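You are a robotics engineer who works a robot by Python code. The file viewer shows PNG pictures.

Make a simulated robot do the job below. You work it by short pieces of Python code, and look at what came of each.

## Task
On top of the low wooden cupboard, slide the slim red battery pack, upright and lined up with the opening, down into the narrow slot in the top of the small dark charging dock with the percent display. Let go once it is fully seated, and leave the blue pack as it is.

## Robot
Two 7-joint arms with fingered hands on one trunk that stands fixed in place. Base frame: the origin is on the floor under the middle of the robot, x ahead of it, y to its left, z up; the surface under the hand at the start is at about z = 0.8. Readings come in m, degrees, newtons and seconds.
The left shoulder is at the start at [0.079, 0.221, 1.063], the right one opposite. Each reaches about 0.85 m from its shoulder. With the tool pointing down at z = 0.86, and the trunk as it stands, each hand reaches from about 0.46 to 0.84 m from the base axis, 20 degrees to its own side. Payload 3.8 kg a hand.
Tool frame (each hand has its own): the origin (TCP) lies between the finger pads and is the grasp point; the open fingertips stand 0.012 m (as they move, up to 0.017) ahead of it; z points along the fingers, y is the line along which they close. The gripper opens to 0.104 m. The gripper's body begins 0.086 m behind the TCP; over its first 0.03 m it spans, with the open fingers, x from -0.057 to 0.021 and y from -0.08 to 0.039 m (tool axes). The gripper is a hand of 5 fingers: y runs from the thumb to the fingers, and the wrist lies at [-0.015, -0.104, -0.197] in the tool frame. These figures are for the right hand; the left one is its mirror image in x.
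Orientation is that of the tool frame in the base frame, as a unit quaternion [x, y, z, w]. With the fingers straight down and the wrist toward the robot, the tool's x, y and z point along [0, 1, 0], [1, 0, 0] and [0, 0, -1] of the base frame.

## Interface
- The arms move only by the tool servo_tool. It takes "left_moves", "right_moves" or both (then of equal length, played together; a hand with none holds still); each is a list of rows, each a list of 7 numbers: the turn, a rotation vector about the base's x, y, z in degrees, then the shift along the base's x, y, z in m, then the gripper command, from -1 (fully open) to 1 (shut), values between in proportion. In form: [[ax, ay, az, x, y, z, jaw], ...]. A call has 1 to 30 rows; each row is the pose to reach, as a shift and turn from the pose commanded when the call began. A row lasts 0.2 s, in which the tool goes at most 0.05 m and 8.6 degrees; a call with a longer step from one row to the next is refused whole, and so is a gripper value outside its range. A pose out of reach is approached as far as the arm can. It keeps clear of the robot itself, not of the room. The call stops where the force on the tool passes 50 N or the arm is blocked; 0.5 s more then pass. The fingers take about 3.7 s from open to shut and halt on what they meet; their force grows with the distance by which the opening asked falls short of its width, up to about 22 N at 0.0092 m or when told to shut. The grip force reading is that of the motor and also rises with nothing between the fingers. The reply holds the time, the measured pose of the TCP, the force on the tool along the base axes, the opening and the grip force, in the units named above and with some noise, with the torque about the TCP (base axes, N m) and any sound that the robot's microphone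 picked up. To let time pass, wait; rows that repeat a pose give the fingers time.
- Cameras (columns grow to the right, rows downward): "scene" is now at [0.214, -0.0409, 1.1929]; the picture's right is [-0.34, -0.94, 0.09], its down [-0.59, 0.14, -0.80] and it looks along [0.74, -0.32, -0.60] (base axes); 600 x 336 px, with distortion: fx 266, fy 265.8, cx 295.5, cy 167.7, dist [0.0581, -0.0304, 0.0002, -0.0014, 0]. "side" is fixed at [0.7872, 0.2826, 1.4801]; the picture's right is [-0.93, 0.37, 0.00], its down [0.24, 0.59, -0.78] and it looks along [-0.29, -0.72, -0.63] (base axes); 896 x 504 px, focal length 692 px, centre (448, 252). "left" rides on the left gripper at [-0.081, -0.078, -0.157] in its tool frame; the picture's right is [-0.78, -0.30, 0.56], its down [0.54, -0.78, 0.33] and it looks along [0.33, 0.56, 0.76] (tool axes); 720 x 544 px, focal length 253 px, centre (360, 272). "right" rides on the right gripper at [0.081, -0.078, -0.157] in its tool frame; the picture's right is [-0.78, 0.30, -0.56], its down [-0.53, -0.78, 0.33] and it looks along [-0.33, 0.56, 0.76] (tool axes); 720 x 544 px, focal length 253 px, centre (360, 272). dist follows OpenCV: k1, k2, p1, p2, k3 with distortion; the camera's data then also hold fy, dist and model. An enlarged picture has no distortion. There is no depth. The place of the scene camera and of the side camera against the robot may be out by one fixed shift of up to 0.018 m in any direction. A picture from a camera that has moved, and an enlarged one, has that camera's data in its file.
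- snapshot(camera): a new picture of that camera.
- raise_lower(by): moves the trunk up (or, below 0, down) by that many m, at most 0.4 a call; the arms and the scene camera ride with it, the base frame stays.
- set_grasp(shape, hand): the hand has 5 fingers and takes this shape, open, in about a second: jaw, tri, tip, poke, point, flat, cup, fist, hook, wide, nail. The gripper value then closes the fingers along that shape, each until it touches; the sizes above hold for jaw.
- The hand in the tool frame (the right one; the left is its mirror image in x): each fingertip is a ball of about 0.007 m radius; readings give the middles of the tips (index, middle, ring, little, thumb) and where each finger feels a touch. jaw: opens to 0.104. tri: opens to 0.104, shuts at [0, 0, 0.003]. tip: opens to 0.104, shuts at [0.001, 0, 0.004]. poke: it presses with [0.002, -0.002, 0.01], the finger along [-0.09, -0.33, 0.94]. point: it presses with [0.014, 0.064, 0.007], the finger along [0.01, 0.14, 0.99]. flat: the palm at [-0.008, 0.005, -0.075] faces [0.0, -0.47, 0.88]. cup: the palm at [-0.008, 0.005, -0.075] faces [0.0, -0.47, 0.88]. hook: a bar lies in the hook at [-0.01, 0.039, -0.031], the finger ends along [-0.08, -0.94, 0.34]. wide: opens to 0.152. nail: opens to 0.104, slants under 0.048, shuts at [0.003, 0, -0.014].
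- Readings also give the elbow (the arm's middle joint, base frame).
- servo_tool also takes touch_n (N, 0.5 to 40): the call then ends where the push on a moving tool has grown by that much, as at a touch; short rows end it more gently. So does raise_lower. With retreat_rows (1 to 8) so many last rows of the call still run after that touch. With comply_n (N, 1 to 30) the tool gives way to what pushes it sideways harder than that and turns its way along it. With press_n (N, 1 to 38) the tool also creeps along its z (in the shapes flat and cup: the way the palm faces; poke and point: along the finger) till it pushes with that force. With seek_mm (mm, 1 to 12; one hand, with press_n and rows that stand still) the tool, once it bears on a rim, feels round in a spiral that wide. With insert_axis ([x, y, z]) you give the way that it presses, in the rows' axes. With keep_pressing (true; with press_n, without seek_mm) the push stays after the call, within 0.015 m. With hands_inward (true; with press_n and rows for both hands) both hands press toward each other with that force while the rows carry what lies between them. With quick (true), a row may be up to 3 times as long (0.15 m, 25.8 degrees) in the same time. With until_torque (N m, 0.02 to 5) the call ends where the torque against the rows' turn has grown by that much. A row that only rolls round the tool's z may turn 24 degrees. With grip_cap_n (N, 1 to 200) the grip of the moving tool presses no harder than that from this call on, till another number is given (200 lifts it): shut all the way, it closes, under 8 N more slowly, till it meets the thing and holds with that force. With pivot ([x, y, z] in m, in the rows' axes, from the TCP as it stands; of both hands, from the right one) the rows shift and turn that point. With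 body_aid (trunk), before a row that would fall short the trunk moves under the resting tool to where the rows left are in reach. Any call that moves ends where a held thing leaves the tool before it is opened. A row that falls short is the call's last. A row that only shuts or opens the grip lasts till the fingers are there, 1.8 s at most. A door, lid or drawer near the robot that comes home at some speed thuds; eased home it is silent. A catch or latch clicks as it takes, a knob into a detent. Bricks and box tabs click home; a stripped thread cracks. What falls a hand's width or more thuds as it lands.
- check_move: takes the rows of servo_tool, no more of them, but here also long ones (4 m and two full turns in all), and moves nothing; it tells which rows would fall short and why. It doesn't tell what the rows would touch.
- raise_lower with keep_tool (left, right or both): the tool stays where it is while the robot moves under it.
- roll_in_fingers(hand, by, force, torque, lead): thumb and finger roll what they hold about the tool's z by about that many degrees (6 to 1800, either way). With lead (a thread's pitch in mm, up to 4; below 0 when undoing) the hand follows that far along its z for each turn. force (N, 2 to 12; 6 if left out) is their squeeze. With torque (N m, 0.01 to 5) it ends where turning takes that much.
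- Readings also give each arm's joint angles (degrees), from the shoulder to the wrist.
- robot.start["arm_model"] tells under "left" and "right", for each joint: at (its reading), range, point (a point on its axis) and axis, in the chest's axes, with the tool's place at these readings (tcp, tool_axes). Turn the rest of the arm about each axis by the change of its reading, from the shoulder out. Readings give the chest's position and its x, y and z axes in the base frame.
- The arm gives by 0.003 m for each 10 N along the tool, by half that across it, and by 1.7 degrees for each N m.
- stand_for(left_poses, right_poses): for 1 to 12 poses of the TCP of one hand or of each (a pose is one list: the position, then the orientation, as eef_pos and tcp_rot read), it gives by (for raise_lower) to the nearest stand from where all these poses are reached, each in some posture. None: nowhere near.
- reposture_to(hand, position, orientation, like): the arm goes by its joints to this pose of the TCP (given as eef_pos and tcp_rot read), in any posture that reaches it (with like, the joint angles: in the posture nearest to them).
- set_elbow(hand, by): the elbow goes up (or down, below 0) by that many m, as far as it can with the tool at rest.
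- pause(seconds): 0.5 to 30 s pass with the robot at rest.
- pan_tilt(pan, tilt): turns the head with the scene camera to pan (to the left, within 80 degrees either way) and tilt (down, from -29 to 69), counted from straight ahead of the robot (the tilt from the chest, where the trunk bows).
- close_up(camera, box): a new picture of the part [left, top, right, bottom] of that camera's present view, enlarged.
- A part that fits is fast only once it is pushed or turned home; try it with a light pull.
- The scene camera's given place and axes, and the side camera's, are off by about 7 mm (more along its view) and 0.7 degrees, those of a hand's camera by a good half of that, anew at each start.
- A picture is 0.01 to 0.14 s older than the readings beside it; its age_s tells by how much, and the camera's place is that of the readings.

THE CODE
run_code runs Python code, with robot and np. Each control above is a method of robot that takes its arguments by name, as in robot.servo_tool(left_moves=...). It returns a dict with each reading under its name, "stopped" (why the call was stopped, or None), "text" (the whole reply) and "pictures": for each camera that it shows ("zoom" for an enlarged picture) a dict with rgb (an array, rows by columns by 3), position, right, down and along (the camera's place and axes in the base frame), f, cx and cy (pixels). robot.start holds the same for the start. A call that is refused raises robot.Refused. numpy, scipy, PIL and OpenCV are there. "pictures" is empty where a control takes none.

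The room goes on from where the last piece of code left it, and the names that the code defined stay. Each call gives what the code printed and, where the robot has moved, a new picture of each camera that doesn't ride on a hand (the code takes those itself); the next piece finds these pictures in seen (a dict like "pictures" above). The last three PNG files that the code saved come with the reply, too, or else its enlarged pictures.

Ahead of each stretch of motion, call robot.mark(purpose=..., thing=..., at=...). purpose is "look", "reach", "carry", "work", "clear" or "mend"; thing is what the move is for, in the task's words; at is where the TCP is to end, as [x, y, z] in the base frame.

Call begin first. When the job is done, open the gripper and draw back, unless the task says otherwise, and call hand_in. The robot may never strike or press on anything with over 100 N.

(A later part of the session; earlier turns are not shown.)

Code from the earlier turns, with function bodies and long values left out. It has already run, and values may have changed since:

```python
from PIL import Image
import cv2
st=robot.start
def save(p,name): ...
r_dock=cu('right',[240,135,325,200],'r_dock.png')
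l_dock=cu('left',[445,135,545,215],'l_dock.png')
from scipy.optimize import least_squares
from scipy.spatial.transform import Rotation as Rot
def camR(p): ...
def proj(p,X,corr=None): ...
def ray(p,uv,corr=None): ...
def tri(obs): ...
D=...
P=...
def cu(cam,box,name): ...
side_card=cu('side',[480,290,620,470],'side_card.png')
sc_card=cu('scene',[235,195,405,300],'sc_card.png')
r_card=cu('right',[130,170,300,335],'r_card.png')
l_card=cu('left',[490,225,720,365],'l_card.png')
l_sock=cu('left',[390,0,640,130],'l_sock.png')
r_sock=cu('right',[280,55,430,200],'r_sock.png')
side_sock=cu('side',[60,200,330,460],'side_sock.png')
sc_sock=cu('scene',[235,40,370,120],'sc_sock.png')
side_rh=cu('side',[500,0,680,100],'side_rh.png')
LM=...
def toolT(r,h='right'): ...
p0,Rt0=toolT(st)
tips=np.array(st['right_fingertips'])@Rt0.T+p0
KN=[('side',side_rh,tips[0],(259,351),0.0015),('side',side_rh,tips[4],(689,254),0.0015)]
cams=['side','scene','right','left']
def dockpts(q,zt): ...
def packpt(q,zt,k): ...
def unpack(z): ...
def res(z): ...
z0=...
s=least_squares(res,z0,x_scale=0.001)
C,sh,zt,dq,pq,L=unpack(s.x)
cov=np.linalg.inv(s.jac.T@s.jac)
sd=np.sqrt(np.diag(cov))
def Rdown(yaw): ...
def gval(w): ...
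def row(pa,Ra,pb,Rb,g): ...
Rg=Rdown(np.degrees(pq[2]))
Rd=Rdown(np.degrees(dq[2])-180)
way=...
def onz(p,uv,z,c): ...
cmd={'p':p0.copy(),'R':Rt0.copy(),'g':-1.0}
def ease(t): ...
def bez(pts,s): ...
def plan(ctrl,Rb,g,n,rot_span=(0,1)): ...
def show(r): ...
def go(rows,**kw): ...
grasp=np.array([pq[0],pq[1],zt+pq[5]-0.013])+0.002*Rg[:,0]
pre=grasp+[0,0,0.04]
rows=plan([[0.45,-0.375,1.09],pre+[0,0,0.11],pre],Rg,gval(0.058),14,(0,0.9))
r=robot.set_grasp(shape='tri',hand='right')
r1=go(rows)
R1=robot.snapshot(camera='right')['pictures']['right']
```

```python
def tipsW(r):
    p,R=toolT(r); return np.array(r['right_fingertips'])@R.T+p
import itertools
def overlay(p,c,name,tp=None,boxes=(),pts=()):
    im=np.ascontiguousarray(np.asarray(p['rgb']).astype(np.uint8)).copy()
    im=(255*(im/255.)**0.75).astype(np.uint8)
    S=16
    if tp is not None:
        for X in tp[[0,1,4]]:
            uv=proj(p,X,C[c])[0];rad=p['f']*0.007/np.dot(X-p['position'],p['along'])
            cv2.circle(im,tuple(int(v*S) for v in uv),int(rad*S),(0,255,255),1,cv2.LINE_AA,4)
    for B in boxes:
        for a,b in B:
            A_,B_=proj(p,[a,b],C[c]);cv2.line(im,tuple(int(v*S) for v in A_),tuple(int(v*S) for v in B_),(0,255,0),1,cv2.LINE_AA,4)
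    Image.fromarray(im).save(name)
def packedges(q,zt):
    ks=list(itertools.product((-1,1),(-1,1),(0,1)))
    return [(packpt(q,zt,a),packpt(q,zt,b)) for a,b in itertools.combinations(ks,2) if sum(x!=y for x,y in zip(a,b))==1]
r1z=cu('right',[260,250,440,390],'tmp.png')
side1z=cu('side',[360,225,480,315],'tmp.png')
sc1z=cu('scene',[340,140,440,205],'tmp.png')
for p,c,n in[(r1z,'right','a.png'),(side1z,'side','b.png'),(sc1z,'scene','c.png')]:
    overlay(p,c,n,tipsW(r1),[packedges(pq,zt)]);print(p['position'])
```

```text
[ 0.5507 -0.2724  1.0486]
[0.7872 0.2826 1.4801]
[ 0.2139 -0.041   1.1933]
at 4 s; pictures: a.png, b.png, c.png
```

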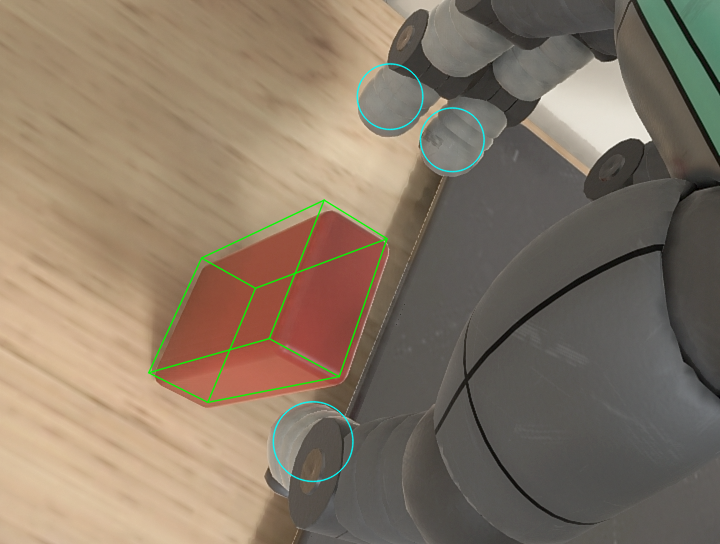

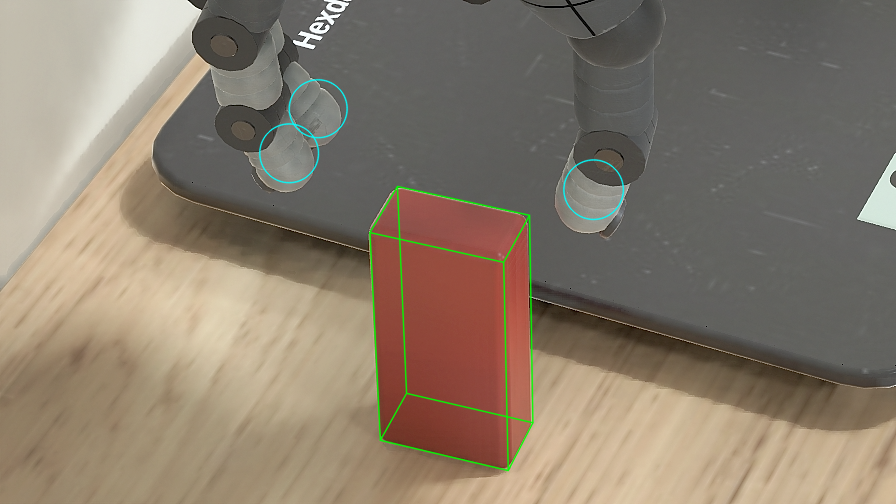

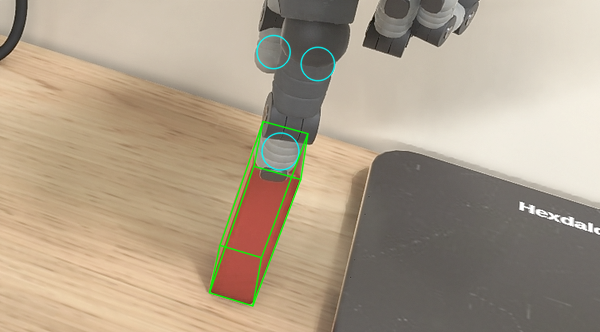

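```python
t1=tipsW(r1)
KN=[('side',side_rh,tips[0],(259,351),0.0015),('side',side_rh,tips[4],(689,254),0.002),
('side',side1z,t1[0],(285,162),.0007),('side',side1z,t1[1],(313,118),.0007),('side',side1z,t1[4],(586,203),.0012),
('scene',sc1z,t1[0],(271,57),.0007),('scene',sc1z,t1[4],(277,156),.0012),
('right',r1z,t1[0],(390,103),.0007),('right',r1z,t1[1],(451,144),.0007)]
PX=[('right',r1z,{(1,1,1):(328,207),(1,-1,1):(391,245),(-1,-1,1):(344,385),(-1,1,1):(275,346),(1,1,0):(203,265),(-1,1,0):(152,381),(-1,-1,0):(208,408)})]
def res2(z):
    C,sh,zt,dq,pq,L=unpack(z);r=list(res(z))
    for c,p,o in PX:
        for k,uv in o.items(): r+=list((proj(p,packpt(pq,zt,k),C[c])[0]-uv)/3.0)
    return np.array(r)
s=least_squares(res2,s.x,x_scale=0.001)
C,sh,zt,dq,pq,L=unpack(s.x)
sd=np.sqrt(np.diag(np.linalg.inv(s.jac.T@s.jac)))
print(s.cost*2,len(s.fun)-len(s.x))
for c in cams: print(c,C[c][:3],np.degrees(C[c][3:]))
print('sh',sh,'zt',zt,sd[27]);print('dock',dq,np.degrees(dq[2]),sd[28:37]);print('pack',pq,np.degrees(pq[2]),sd[37:43])
p1,Rt1=toolT(r1);print('pack top in tool',(np.array([pq[0],pq[1],zt+pq[5]])-p1)@Rt1)
for p,c,n in[(r1z,'right','a.png'),(side1z,'side','b.png'),(sc1z,'scene','c.png')]:
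    overlay(p,c,n,tipsW(r1),[packedges(pq,zt)])
for i in range(3):
    q=robot.snapshot(camera='right');print(q.keys(),q['pictures']['right']['position'],q.get('right_eef_pos'))
```

```text
61.57752918847137 162
side [0.0039 0.0114 0.0173] [ 0.1537 -0.0942 -0.0527]
scene [0.0002 0.0114 0.0127] [ 0.1935 -0.2551 -0.4002]
right [ 0.0012 -0.0009 -0.0028] [-0.3413  0.2645  0.1868]
left [-0.0002 -0.0012 -0.0026] [ 0.193   0.1475 -0.2472]
sh [-0.0023 -0.001  -0.0146] zt 0.8009696693236593 0.0006830656071106624
dock [ 0.7302 -0.2063  3.0205  0.0791  0.0446  0.0444  0.0375  0.0396  0.0222] 173.06339216061403 [0.0008 0.0007 0.0033 0.0004 0.0003 0.0003 0.0005 0.0004 0.0003]
pack [ 0.5538 -0.3877 -0.7065  0.0335  0.0179  0.0674] -40.47908599090952 [0.0004 0.0005 0.0091 0.0004 0.0003 0.0004]
pack top in tool [-0.0036 -0.      0.0227]
dict_keys(['stopped', 'text', 'taken', 'pictures']) [ 0.5507 -0.2724  1.0486] None
dict_keys(['stopped', 'text', 'taken', 'pictures']) [ 0.5507 -0.2724  1.0486] None
dict_keys(['stopped', 'text', 'taken', 'pictures']) [ 0.5507 -0.2724  1.0486] None
at 4 s; pictures: a.png, b.png, c.png
```

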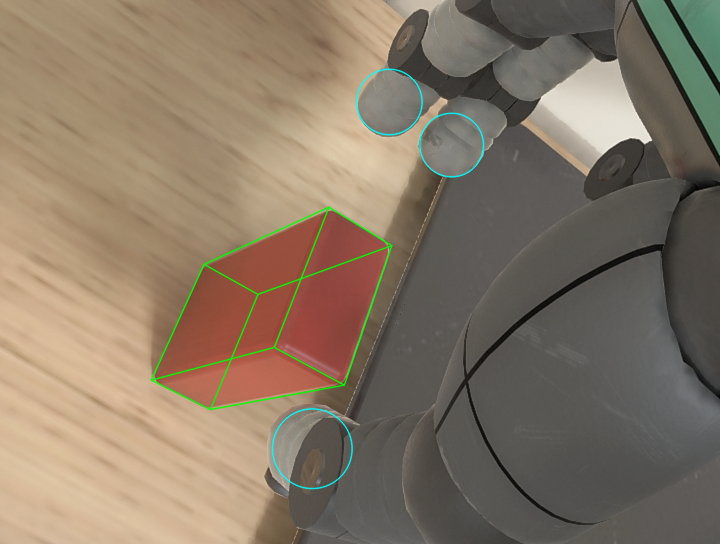

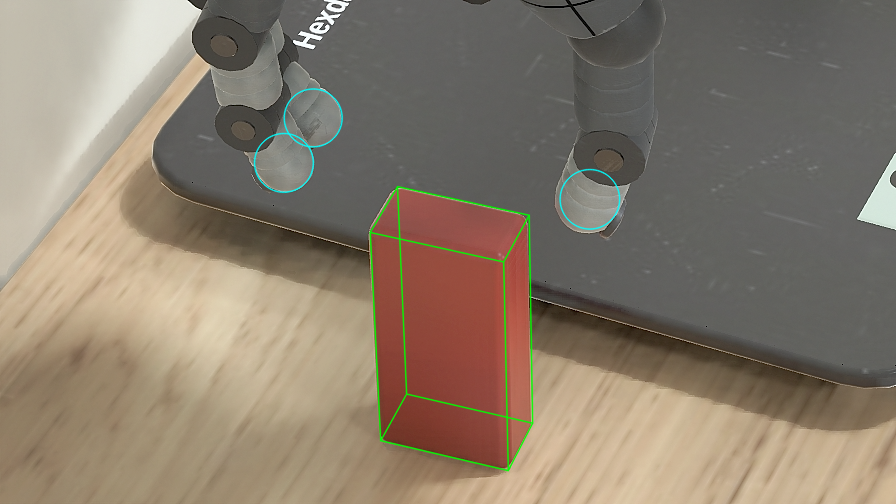

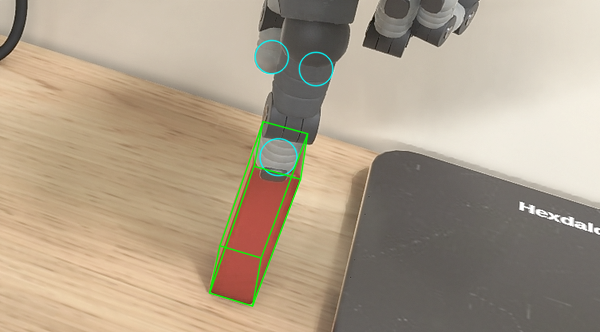

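```python
grasp=np.array([pq[0],pq[1],0.853])
bias=p1-cmd['p']; print(bias)
tgt=grasp-0.7*bias
robot.mark(purpose='reach',thing='red battery pack',at=[float(v) for v in grasp])
r2=go(plan([tgt+[0,0,0.022],tgt],Rdown(np.degrees(pq[2])),gval(0.046),5))
p2,Rt2=toolT(r2);print('pack top in tool',(np.array([pq[0],pq[1],zt+pq[5]])-p2)@Rt2, p2-cmd['p'])
r2z=cu('right',[260,240,440,390],'tmp.png')
side2z=cu('side',[360,225,480,315],'tmp.png')
sc2z=cu('scene',[340,140,440,205],'tmp.png')
for p,c,n in[(r2z,'right','a.png'),(side2z,'side','b.png'),(sc2z,'scene','c.png')]:
    overlay(p,c,n,tipsW(r2),[packedges(pq,zt)])
```

```text
[ 0.0003  0.0021 -0.0008]
stopped None
time_s 5.7
right_eef_pos [0.5528, -0.3885, 0.8558]
right_tcp_rot [0.908, 0.419, -0.002, -0.001]
right_contact_force [0.0, -0.4, -0.4]
right_moment [0.0, -0.01, 0.06]
right_gripper_width 0.0464
right_finger_force 0.0
right_fingertips [[0.0094, 0.0295, 0.0038], [-0.0091, 0.0305, 0.0039], [-0.0247, -0.0067, -0.0558], [-0.0357, -0.0081, -0.0622], [-0.0009, -0.0307, 0.0032]]
right_joint angles [-24.3, 116.5, 27.0, 111.0, 65.3, -64.3, 89.3]
right_elbow [0.1889, -0.4776, 1.1594]
chest position [0.041, -0.0001, 1.0721]
right joints allow a turn about the tool's z of [120.0, -210.0]
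pack top in tool [ 0.0012  0.0002 -0.0126] [-0.0008  0.0007  0.0022]
at 6 s; pictures: scene, side, a.png, b.png, c.png
```

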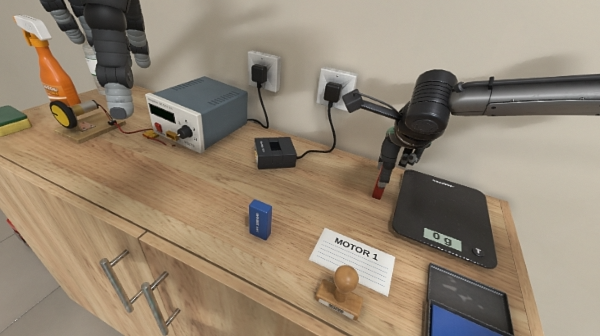

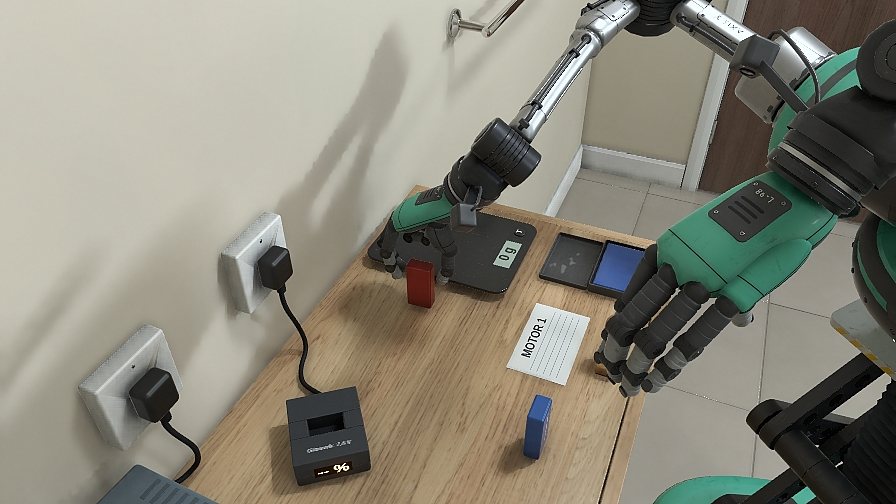

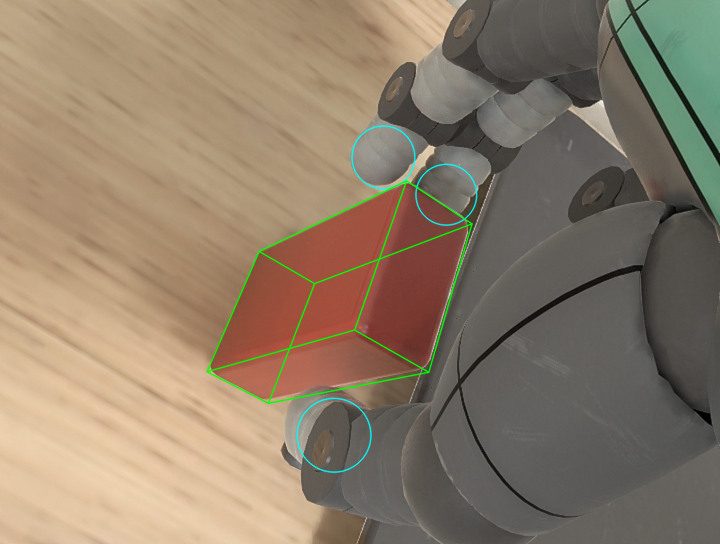

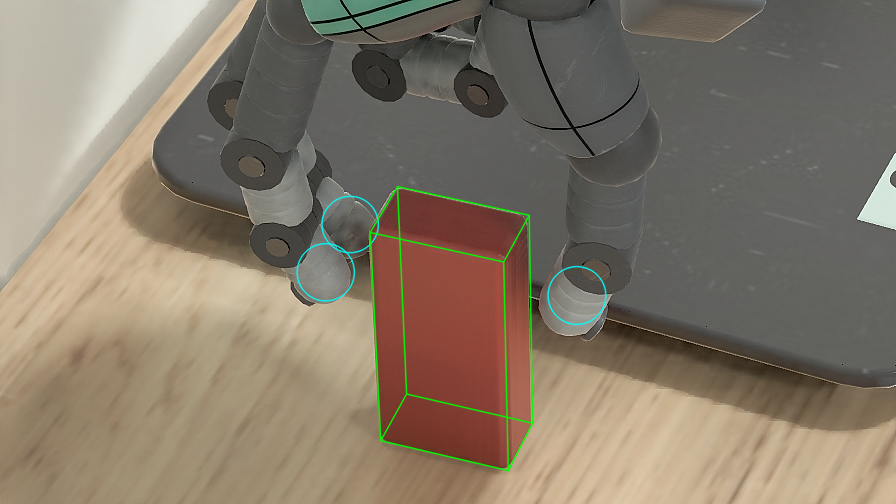

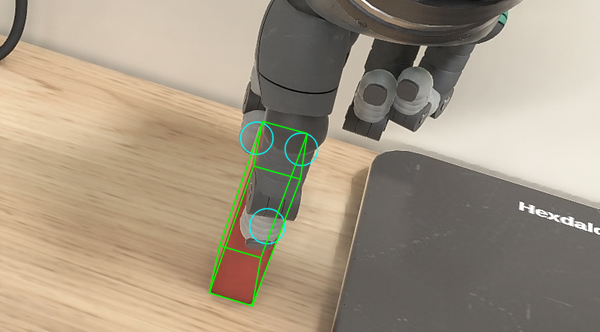

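```python
d=0.001*Rt2[:,0]-0.0003*Rt2[:,1]; d[2]=-0.001
rows=[[0,0,0,*map(float,d),gval(0.042)],[0,0,0,*map(float,d),1.0]]
r3=go(rows,grip_cap_n=12); print(r3['text'])
p3,Rt3=toolT(r3);print('pack top in tool',(np.array([pq[0],pq[1],zt+pq[5]])-p3)@Rt3, p3-cmd['p'])
r3z=cu('right',[260,240,440,390],'tmp.png')
side3z=cu('side',[360,225,480,315],'tmp.png')
sc3z=cu('scene',[340,140,440,205],'tmp.png')
for p,c,n in[(r3z,'right','a.png'),(side3z,'side','b.png'),(sc3z,'scene','c.png')]:
    overlay(p,c,n,tipsW(r3),[packedges(pq,zt)])
```

```text
stopped None
time_s 7.4
right_eef_pos [0.5532, -0.3867, 0.8528]
right_tcp_rot [0.908, 0.419, -0.001, 0.0]
right_contact_force [0.4, -0.4, 0.0]
right_moment [-0.01, -0.01, -0.01]
right_gripper_width 0.0303
right_finger_force 12.1
right_fingertips [[0.0084, 0.022, 0.0037], [-0.0077, 0.022, 0.0041], [-0.0251, -0.0068, -0.0606], [-0.0359, -0.0074, -0.067], [-0.0004, -0.0229, 0.0033]]
right_joint angles [-24.7, 116.9, 27.1, 111.0, 65.1, -64.2, 89.9]
right_elbow [0.1919, -0.4759, 1.1593]
chest position [0.041, -0.0001, 1.0721]
right_touch [[0.008, 0.0172, 0.0036], [-0.0083, 0.0168, 0.0041], None, None, [-0.0007, -0.018, 0.0028]]
right joints allow a turn about the tool's z of [120.0, -210.0]
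time_s: 7.4
left_eef_pos: [0.4868, 0.0048, 1.0873]
left_tcp_rot: [0.707, 0.708, 0.001, 0.0]
left_contact_force: [-0.5, 1.0, -0.6]
left_moment: [-0.03, 0.01, -0.01]
left_gripper_width: 0.1037
left_finger_force: 0.0
left_shape: jaw
left_fingertips: [[-0.0056, 0.0578, 0.0027], [0.0107, 0.0586, 0.0035], [0.0278, 0.0606, 0.0008], [0.0428, 0.0565, -0.0189], [0.0002, -0.0583, 0.0024]]
left_joint angles: [109.8, 19.9, -57.6, 104.9, 64.4, -115.1, 70.8]
left_elbow: [0.3578, 0.2976, 1.1121]
right_eef_pos: [0.5532, -0.3867, 0.8528]
right_tcp_rot: [0.908, 0.419, -0.001, 0.0]
right_contact_force: [0.4, -0.4, 0.0]
right_moment: [-0.01, -0.01, -0.01]
right_gripper_width: 0.0303
right_finger_force: 12.1
right_shape: tri
right_fingertips: [[0.0084, 0.022, 0.0037], [-0.0077, 0.022, 0.0041], [-0.0251, -0.0068, -0.0606], [-0.0359, -0.0074, -0.067], [-0.0004, -0.0229, 0.0033]]
right_touch: [[0.008, 0.0172, 0.0036], [-0.0083, 0.0168, 0.0041], -, -, [-0.0007, -0.018, 0.0028]]
right_joint angles: [-24.7, 116.9, 27.1, 111.0, 65.1, -64.2, 89.9]
right_elbow: [0.1919, -0.4759, 1.1593]
right joints allow a turn about the tool's z of: [120.0, -210.0]
trunk travel left (down, up): [-0.15, 0.306]
chest position: [0.041, -0.0001, 1.0721]
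chest axes: [[0.9703, 0.0, -0.242], [0.0, 1.0, 0.0001], [0.242, -0.0001, 0.9703]]
head pan, tilt: [-20.6, 23.6]
pack top in tool [-0.0004  0.0011 -0.0156] [-0.0008  0.0016  0.0002]
at 7 s; pictures: scene, side, a.png, b.png, c.png
```

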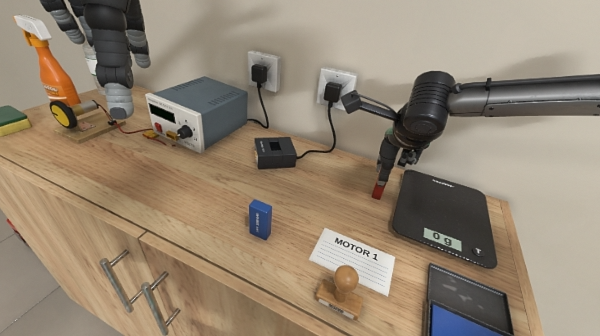

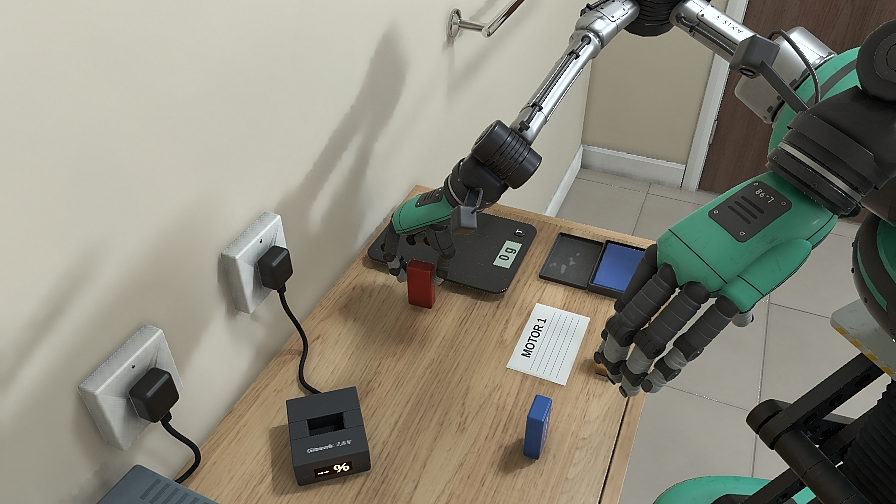

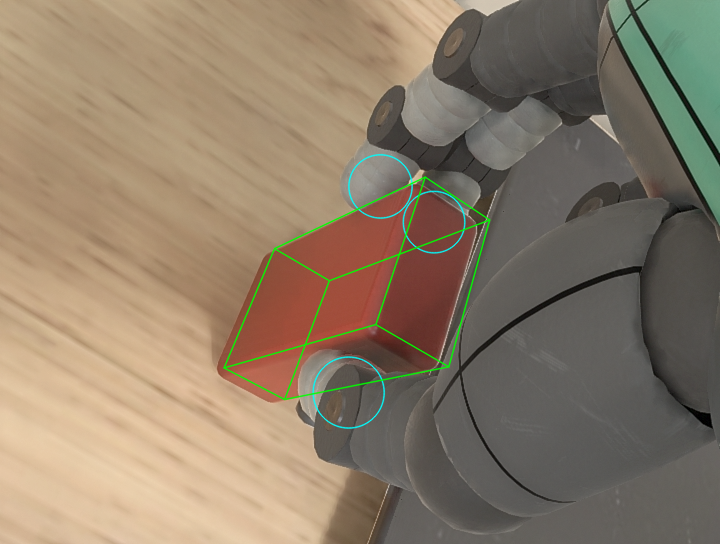

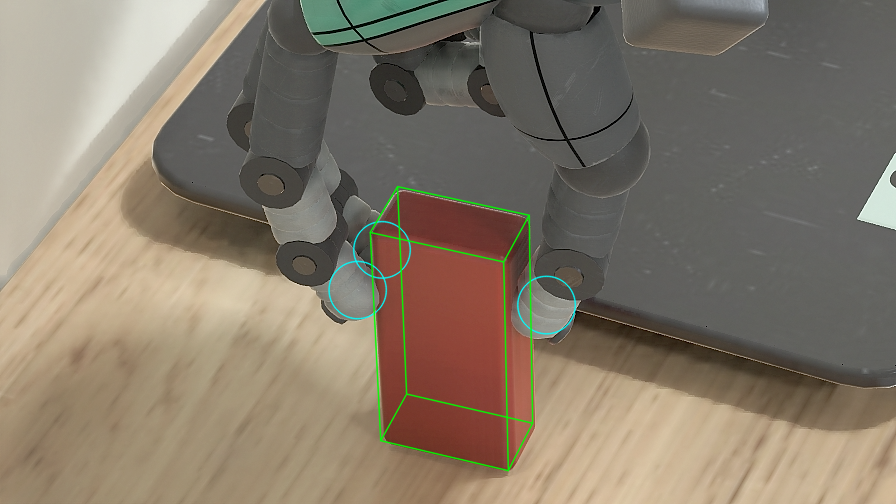

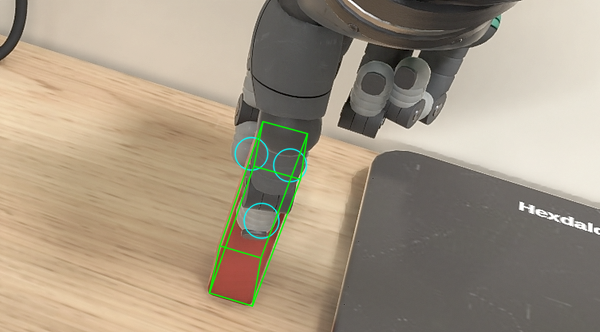

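```python
nw=np.array([.7071,-.7071,0]);aw=np.array([.7071,.7071,0])
for o in ([(side_sock,(550,138),C['side']),(sc_sock,(424,221),C['scene']),(r_sock,(372,420),C['right'])],[(side_sock,(316,382),C['side']),(sc_sock,(113,142),C['scene']),(r_sock,(257,137),C['right'])]):
    X,e=tri(o);print(X,e,X@nw,X@aw)
Rd=Rdown(np.degrees(dq[2])-180)
hov=np.array([dq[0],dq[1],0.902])-np.array([-0.0005,0.0014,0])
rows=plan([cmd['p']+[0,0,0.08],(cmd['p']+hov)/2-0.06*nw+[0,0,0.06],hov+[0,0,0.05],hov],Rd,1.0,15,(0.15,0.9))
for q in rows:
    X=cmd['p']+q[3:6];print(np.array(q),round(X@nw,3),round(X@aw,3),round(X[2]-.052,3))
print(robot.check_move(right_moves=rows)['text'])
```

```text
[ 0.7337 -0.3353  0.9588] [np.float64(1.9), np.float64(0.7), np.float64(2.0)] 0.7558931686008579 0.2817192656542986
[ 0.871  -0.1972  0.9591] [np.float64(0.1), np.float64(0.2), np.float64(0.2)] 0.7553248027513801 0.4764882836566539
[-0.     -0.      0.      0.      0.0001  0.0039  1.    ] 0.666 0.117 0.805
[-0.     -0.      0.      0.0007  0.0019  0.0148  1.    ] 0.665 0.119 0.815
[-0.     -0.      0.4274  0.0035  0.0085  0.0302  1.    ] 0.663 0.126 0.831
[-0.     -0.      2.1824  0.0102  0.0223  0.0459  1.    ] 0.658 0.14 0.847
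[-0.     -0.      5.0329  0.0214  0.0416  0.059   1.    ] 0.652 0.162 0.86
[-0.     -0.      8.6962  0.0364  0.0638  0.0688  1.    ] 0.647 0.188 0.869
[-0.     -0.     12.8895  0.0547  0.0869  0.0758  1.    ] 0.644 0.217 0.876
[-0.     -0.     17.3302  0.0754  0.1092  0.0802  1.    ] 0.642 0.248 0.881
[-0.     -0.     21.7355  0.0976  0.1297  0.0823  1.    ] 0.644 0.278 0.883
[-0.     -0.     25.8228  0.12    0.1475  0.0819  1.    ] 0.647 0.306 0.883
[-0.     -0.     29.3094  0.1412  0.1619  0.079   1.    ] 0.652 0.332 0.88
[-0.     -0.     31.9126  0.1595  0.1725  0.0728  1.    ] 0.657 0.352 0.873
[-0.     -0.     33.3496  0.172   0.1786  0.0632  1.    ] 0.662 0.365 0.864
[-0.     -0.     33.5425  0.1764  0.1804  0.0533  1.    ] 0.663 0.369 0.854
[-0.     -0.     33.5425  0.1767  0.1805  0.0494  1.    ] 0.664 0.37 0.85
every row is in reach
right fingertips at the last pose, as now bent (base frame): [[0.753, -0.202, 0.9], [0.751, -0.218, 0.9], [0.72, -0.231, 0.965], [0.719, -0.242, 0.971], [0.707, -0.204, 0.901]]
at 7 s; pictures: scene, side
```

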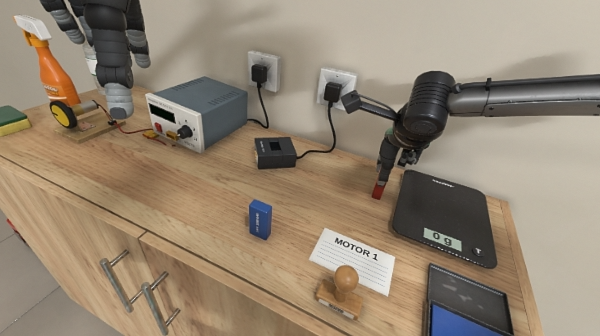

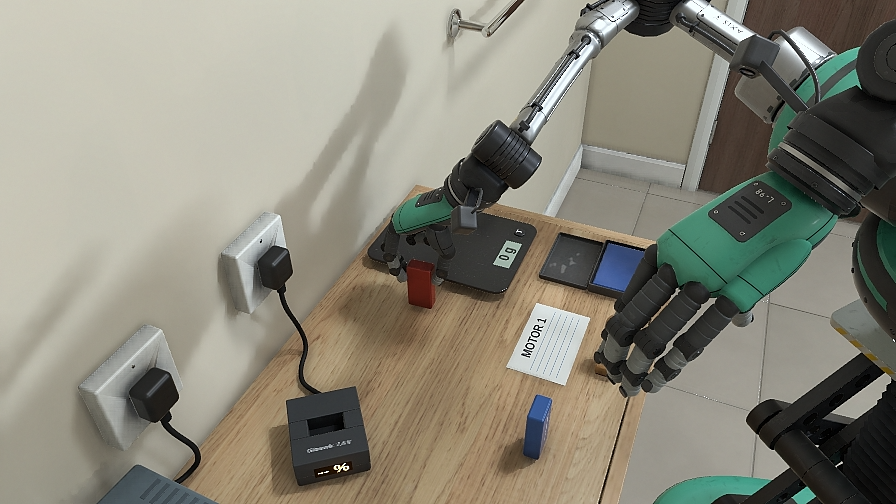

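```python
robot.mark(purpose='carry',thing='red battery pack',at=[float(dq[0]),float(dq[1]),0.902])
r4=go(rows)
p4,Rt4=toolT(r4);print(p4-cmd['p'])
r4z=cu('right',[220,240,420,400],'a.png')
side4z=cu('side',[250,350,400,470],'b.png')
sc4z=cu('scene',[225,100,335,172],'c.png')
```

```text
stopped None
time_s 11.7
right_eef_pos [0.7302, -0.2062, 0.9029]
right_tcp_rot [0.749, 0.663, 0.0, 0.002]
right_contact_force [0.7, 0.4, -0.9]
right_moment [0.0, -0.01, 0.02]
right_gripper_width 0.0305
right_finger_force 12.1
right_fingertips [[0.0084, 0.022, 0.0037], [-0.0077, 0.022, 0.0041], [-0.0252, -0.0041, -0.065], [-0.0368, -0.0051, -0.0703], [0.0016, -0.0237, 0.0028]]
right_joint angles [-60.3, 146.6, 69.9, 68.7, 79.2, -57.1, 48.5]
right_elbow [0.3322, -0.3601, 1.1221]
chest position [0.0413, -0.0001, 1.0719]
right_touch [[0.0092, 0.0169, 0.004], [-0.0079, 0.0175, 0.0038], None, None, [0.0012, -0.0175, 0.003]]
right joints allow a turn about the tool's z of [0.0, -40.0]
[-0.0005  0.0015  0.0009]
at 12 s; pictures: scene, side, a.png, b.png, c.png
```

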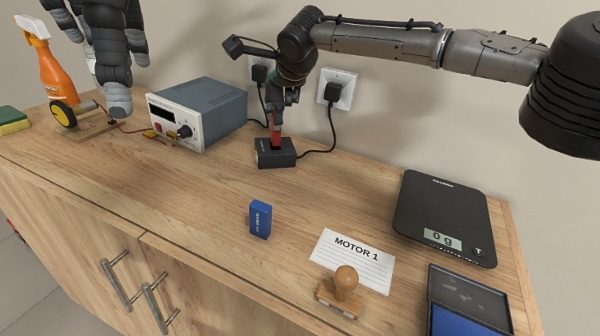

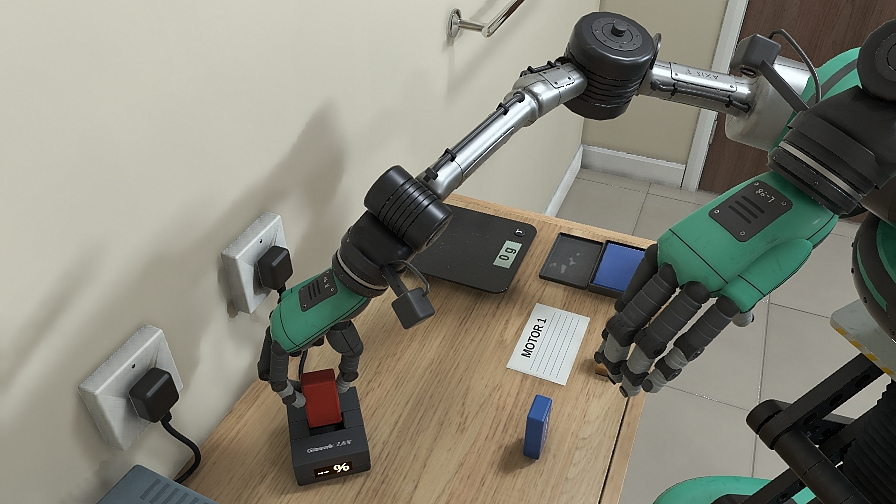

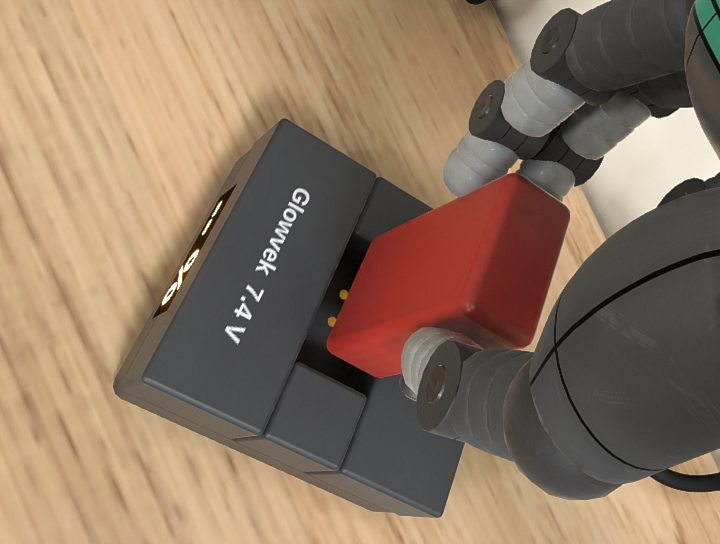

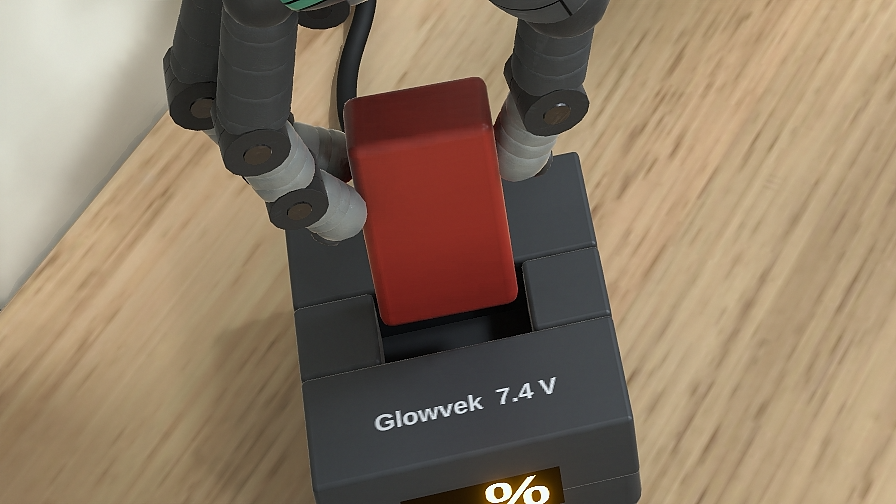

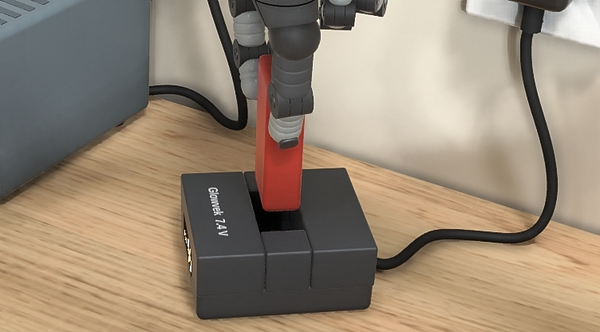

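```python
l4z=cu('left',[440,110,560,210],'d.png')
def dockedges(dq,zt):
    d=dockpts(dq,zt)
    return [(d[a],d[b]) for a,b in [('FL','FR'),('FR','BR'),('BR','BL'),('BL','FL'),('sFL','sFR'),('sFR','sBR'),('sBR','sBL'),('sBL','sFL')]]
def redmask(p):
    a=np.asarray(p['rgb']).astype(float);a=cv2.GaussianBlur(a,(0,0),0.8)
    m=((a[...,0]>1.7*a[...,1])&(a[...,0]>1.6*a[...,2])&(a[...,0]>35)&(a[...,1]<1.7*a[...,2]+5)).astype(np.uint8)
    m=cv2.morphologyEx(m,cv2.MORPH_CLOSE,np.ones((3,3)))
    n,lab,stt,_=cv2.connectedComponentsWithStats(m);k=1+np.argmax(stt[1:,4]);m=(lab==k).astype(np.uint8)
    cs,_=cv2.findContours(m,cv2.RETR_EXTERNAL,cv2.CHAIN_APPROX_NONE);c=max(cs,key=len)
    h=cv2.convexHull(c);c=c[:,0].astype(float)
    keep=np.array([cv2.pointPolygonTest(h,(float(x),float(y)),True)<1.5 for x,y in c])
    return c[keep]
from scipy.spatial import ConvexHull
sg=np.array(list(itertools.product((-1,1),repeat=3)))
ii=np.arange(150)+.5;ph=np.arccos(1-2*ii/150);th=np.pi*(1+5**.5)*ii;sph=np.c_[np.cos(th)*np.sin(ph),np.sin(th)*np.sin(ph),np.cos(ph)]
def boxR(x): return Rot.from_euler('ZYX',x[3:6],degrees=True).as_matrix()
def sild(p,corr,x,dims,rr,pts):
    X=((sg*(np.array(dims)/2-rr))[:,None]+rr*sph[None]).reshape(-1,3)@boxR(x).T+x[:3]
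    H=ConvexHull(proj(p,X,corr)).equations
    return (pts@H[:,:2].T+H[:,2]).max(1)
def boxedges(x,dims):
    V=(sg*np.array(dims)/2)@boxR(x).T+x[:3]
    return [(V[i],V[j]) for i,j in itertools.combinations(range(8),2) if (sg[i]!=sg[j]).sum()==1]
views=[(r4z,'right'),(side4z,'side'),(sc4z,'scene'),(l4z,'left')]
def fitpack(views,x0,CC):
    ct=[redmask(p)[::3] for p,c in views]
    def f(x):
        return np.concatenate([sild(p,CC[c],x,x[6:9],0.0022,q) for (p,c),q in zip(views,ct)]+[(x[6:9]-pq[3:6])/0.0001])
    x=np.r_[x0,pq[3:6]]
    for fs in (6,2,1):
        o=least_squares(f,x,x_scale=[.001]*3+[1]*3+[.001]*3,loss='cauchy',f_scale=fs,diff_step=None);x=o.x
    print('med',np.median(np.abs(o.fun)));return x
x4=fitpack(views,[dq[0],dq[1],0.884,-7,0.01,0.01],C);print(x4)
for (p,c),n in zip(views,'dabc'): overlay(p,c,n+'.png',None,[dockedges(dq,zt),boxedges(x4,x4[6:9])])
a=[Image.open(n+'.png') for n in 'dc'];im=Image.new('RGB',(1440,544));im.paste(a[0],(0,0));im.paste(a[1],(720,0));im.save('c.png')
```

```text
med 0.6258745828512815
[ 0.7302 -0.2062  0.8821 -8.1277  0.1213  0.4726  0.0342  0.018   0.0684]
at 12 s; pictures: a.png, b.png, c.png
```

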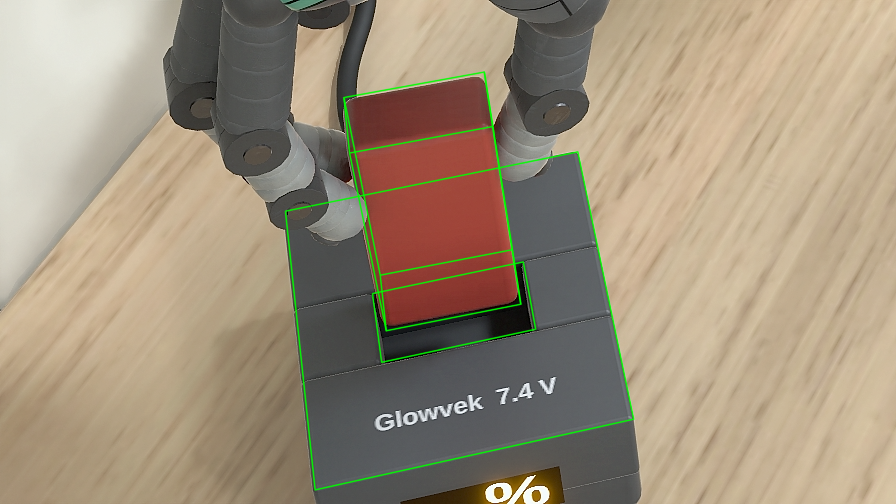

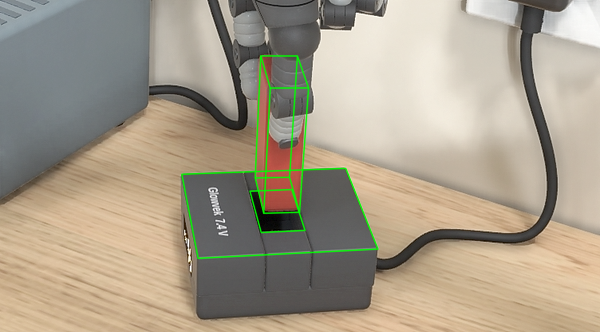

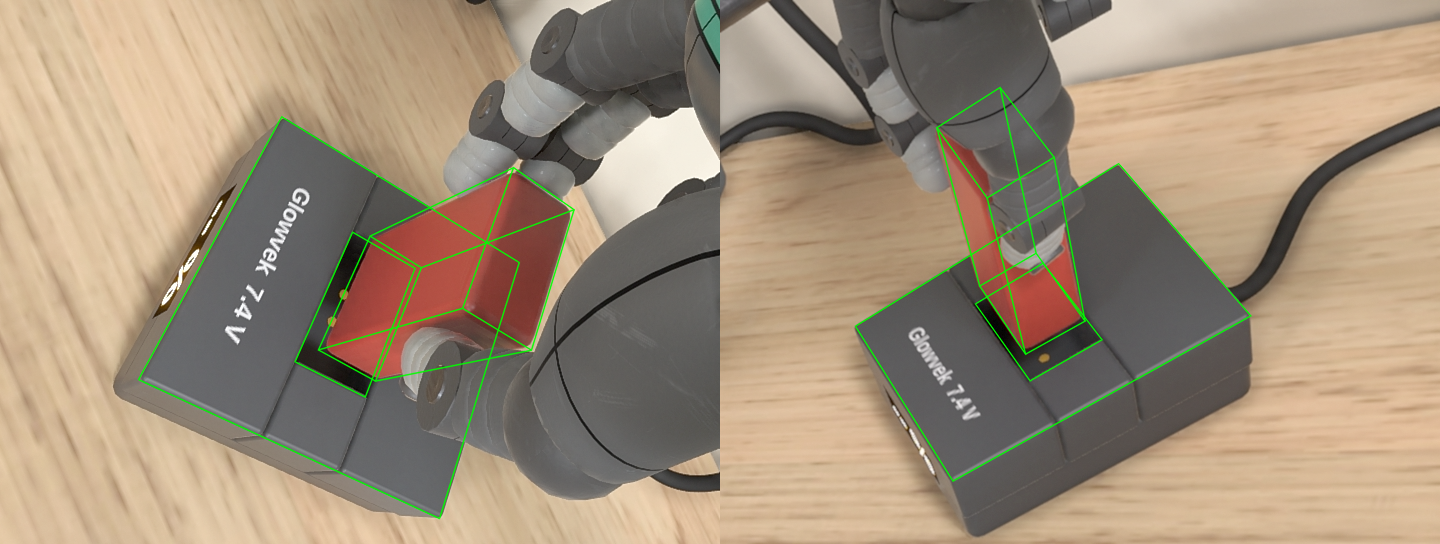

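```python
dz=[-.002,-.006,-.010,-.014,-.018,-.022,-.025,-.027,-.0285,-.030,-.0315,-.033,-.034]
rows=[[0,0,min(1.2,0.6*(i+1)),0,0,z,1.0] for i,z in enumerate(dz)]
ck=robot.check_move(right_moves=rows)['text'];print(ck)
if ck.startswith('every row'):
    robot.mark(purpose='carry',thing='red battery pack into the slot of the charging dock',at=[float(dq[0]),float(dq[1]),0.872])
    r5=go(rows,touch_n=4)
    r5z=cu('right',[220,240,420,400],'a.png')
    side5z=cu('side',[250,365,410,495],'b.png')
    sc5z=cu('scene',[225,100,335,172],'c.png')
    l5z=robot.close_up(camera='left',box=[440,110,560,210])['pictures']['zoom']
    views=[(r5z,'right'),(side5z,'side'),(sc5z,'scene'),(l5z,'left')]
    x5=fitpack(views,x4[:6]+np.r_[toolT(r5)[0]-p4,1,0,0],C);print(x5,x5[2]-x5[8]/2)
```

```text
every row is in reach
right fingertips at the last pose, as now bent (base frame): [[0.753, -0.201, 0.866], [0.751, -0.217, 0.866], [0.724, -0.232, 0.935], [0.721, -0.243, 0.94], [0.707, -0.204, 0.867]]
stopped stopped in row 13 (right hand): the force on the tool changed by as much as was asked; the commanded pose now lies on the row's line, as far along as the tool got
time_s 14.9
right_eef_pos [0.7292, -0.2065, 0.8741]
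right_tcp_rot [0.741, 0.671, 0.0, 0.002]
right_contact_force [0.4, 0.1, 1.0]
right_moment [0.0, 0.06, -0.02]
right_gripper_width 0.0305
right_finger_force 11.9
right_fingertips [[0.0084, 0.022, 0.0037], [-0.0082, 0.0222, 0.0023], [-0.0252, -0.0041, -0.065], [-0.0368, -0.0051, -0.0703], [0.0016, -0.0237, 0.0028]]
right_joint angles [-62.5, 146.5, 68.5, 69.0, 78.1, -53.7, 48.9]
right_elbow [0.3322, -0.3571, 1.1147]
chest position [0.041, -0.0, 1.0719]
right_touch [[0.0076, 0.0173, 0.0037], [-0.0086, 0.0173, 0.0033], None, None, [0.0005, -0.0183, 0.0029]]
right joints allow a turn about the tool's z of [0.0, -40.0]
stopped in row 13 (right hand) the force on the tool changed by as much as was asked; the commanded pose now lies on the row's line, as far along as the tool got
med 0.7745521534249953
[ 0.7298 -0.2062  0.8606 -7.3003  1.0493  4.0041  0.0341  0.0182  0.0511] 0.8350653018676669
at 15 s; pictures: scene, side, a.png, b.png, c.png
```

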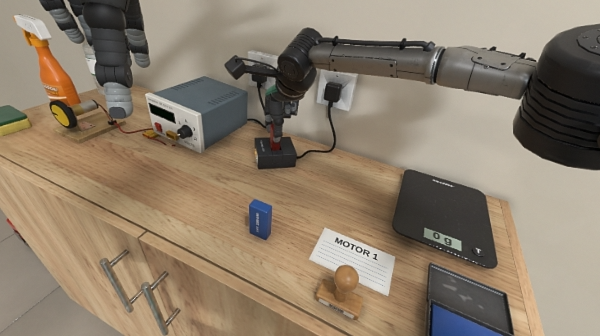

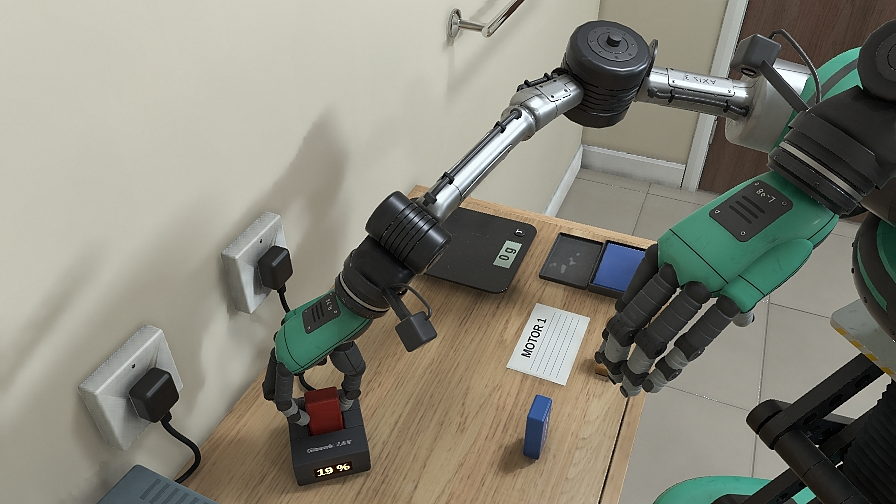

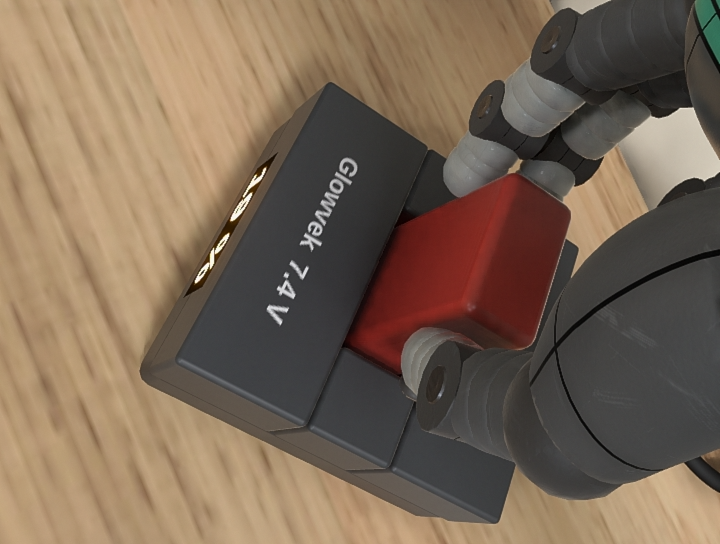

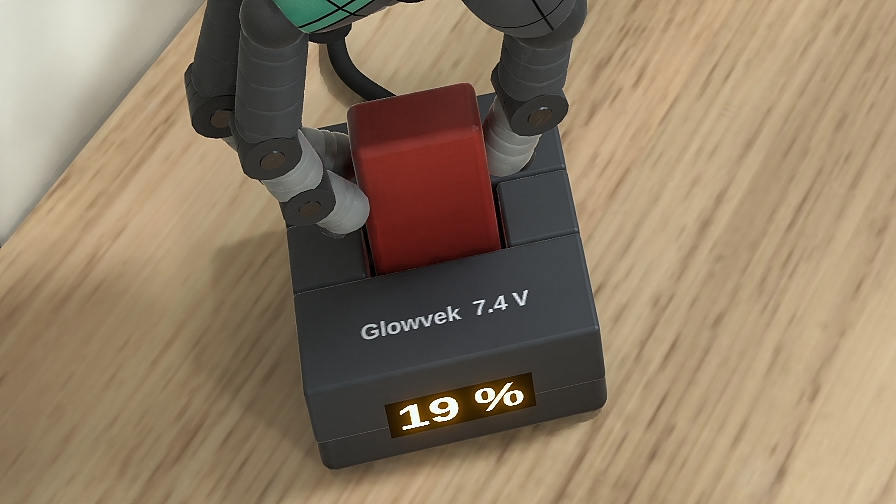

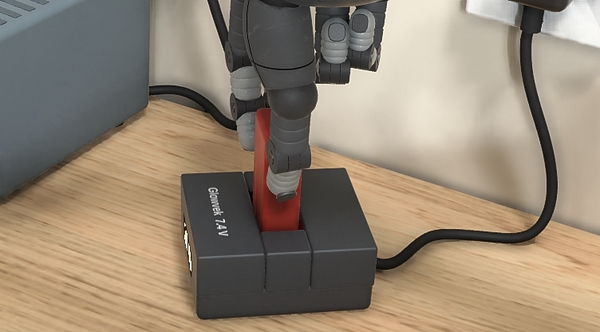

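```python
floor=tri([(r_dock,(351,289),C['right']),(l_dock,(349,279),C['left'])])[0][2]
bottom=x5[2]+x5[8]/2-x4[8]
print('floor',floor,'pack bottom by pictures',bottom,'by travel',x4[2]-x4[8]/2+toolT(r5)[0][2]-p4[2])
cmd['p']=toolT(r5)[0].copy()
end=np.array([0.66,-0.245,1.0]);go_=gval(0.056);cmd['g']=go_
rows=[[0,0,0,0,0,0,go_]]+plan([cmd['p']+[0,0,0.06],cmd['p']+[0,0,0.11],end],cmd['R'],go_,10)
ck=robot.check_move(right_moves=rows)['text'];print(ck)
if ck.startswith('every row') and abs(bottom-floor)<0.002:
    robot.mark(purpose='clear',thing='red battery pack',at=[float(v) for v in end])
    r6=go(rows)
    side6z=cu('side',[250,365,410,495],'a.png')
    sc6z=cu('scene',[225,105,335,177],'b.png')
    l6z=cu('left',[440,120,560,215],'c.png')
    xs=np.r_[dq[0],dq[1],floor+0.034,np.degrees(dq[2])-180,0,0]
    for p,c,n in[(side6z,'side','a.png'),(sc6z,'scene','b.png'),(l6z,'left','c.png')]:
        overlay(p,c,n,None,[dockedges(dq,zt),boxedges(xs,[.034,.018,.068])])
```

```text
floor 0.8190850749297915 pack bottom by pictures 0.8177250179612647 by travel 0.8191262524135949
every row is in reach
right fingertips at the last pose, as now bent (base frame): [[0.684, -0.24, 0.995], [0.682, -0.256, 0.996], [0.654, -0.27, 1.064], [0.652, -0.282, 1.069], [0.638, -0.242, 0.996]]
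stopped None
time_s 18.7
right_eef_pos [0.6617, -0.2464, 0.9989]
right_tcp_rot [0.742, 0.671, 0.001, -0.001]
right_contact_force [0.1, 0.3, 0.3]
right_moment [-0.01, -0.02, -0.02]
right_gripper_width 0.0555
right_finger_force 0.1
right_fingertips [[0.0087, 0.0354, 0.0043], [-0.0087, 0.0352, 0.0047], [-0.0247, -0.0068, -0.0567], [-0.0367, -0.0077, -0.0615], [0.0006, -0.0361, 0.0024]]
right_joint angles [-47.6, 132.3, 71.9, 85.5, 83.0, -67.5, 45.5]
right_elbow [0.272, -0.4169, 1.1614]
chest position [0.0403, 0.0004, 1.0736]
right joints allow a turn about the tool's z of [50.0, -80.0]
at 19 s; pictures: scene, side, a.png, b.png, c.png
```

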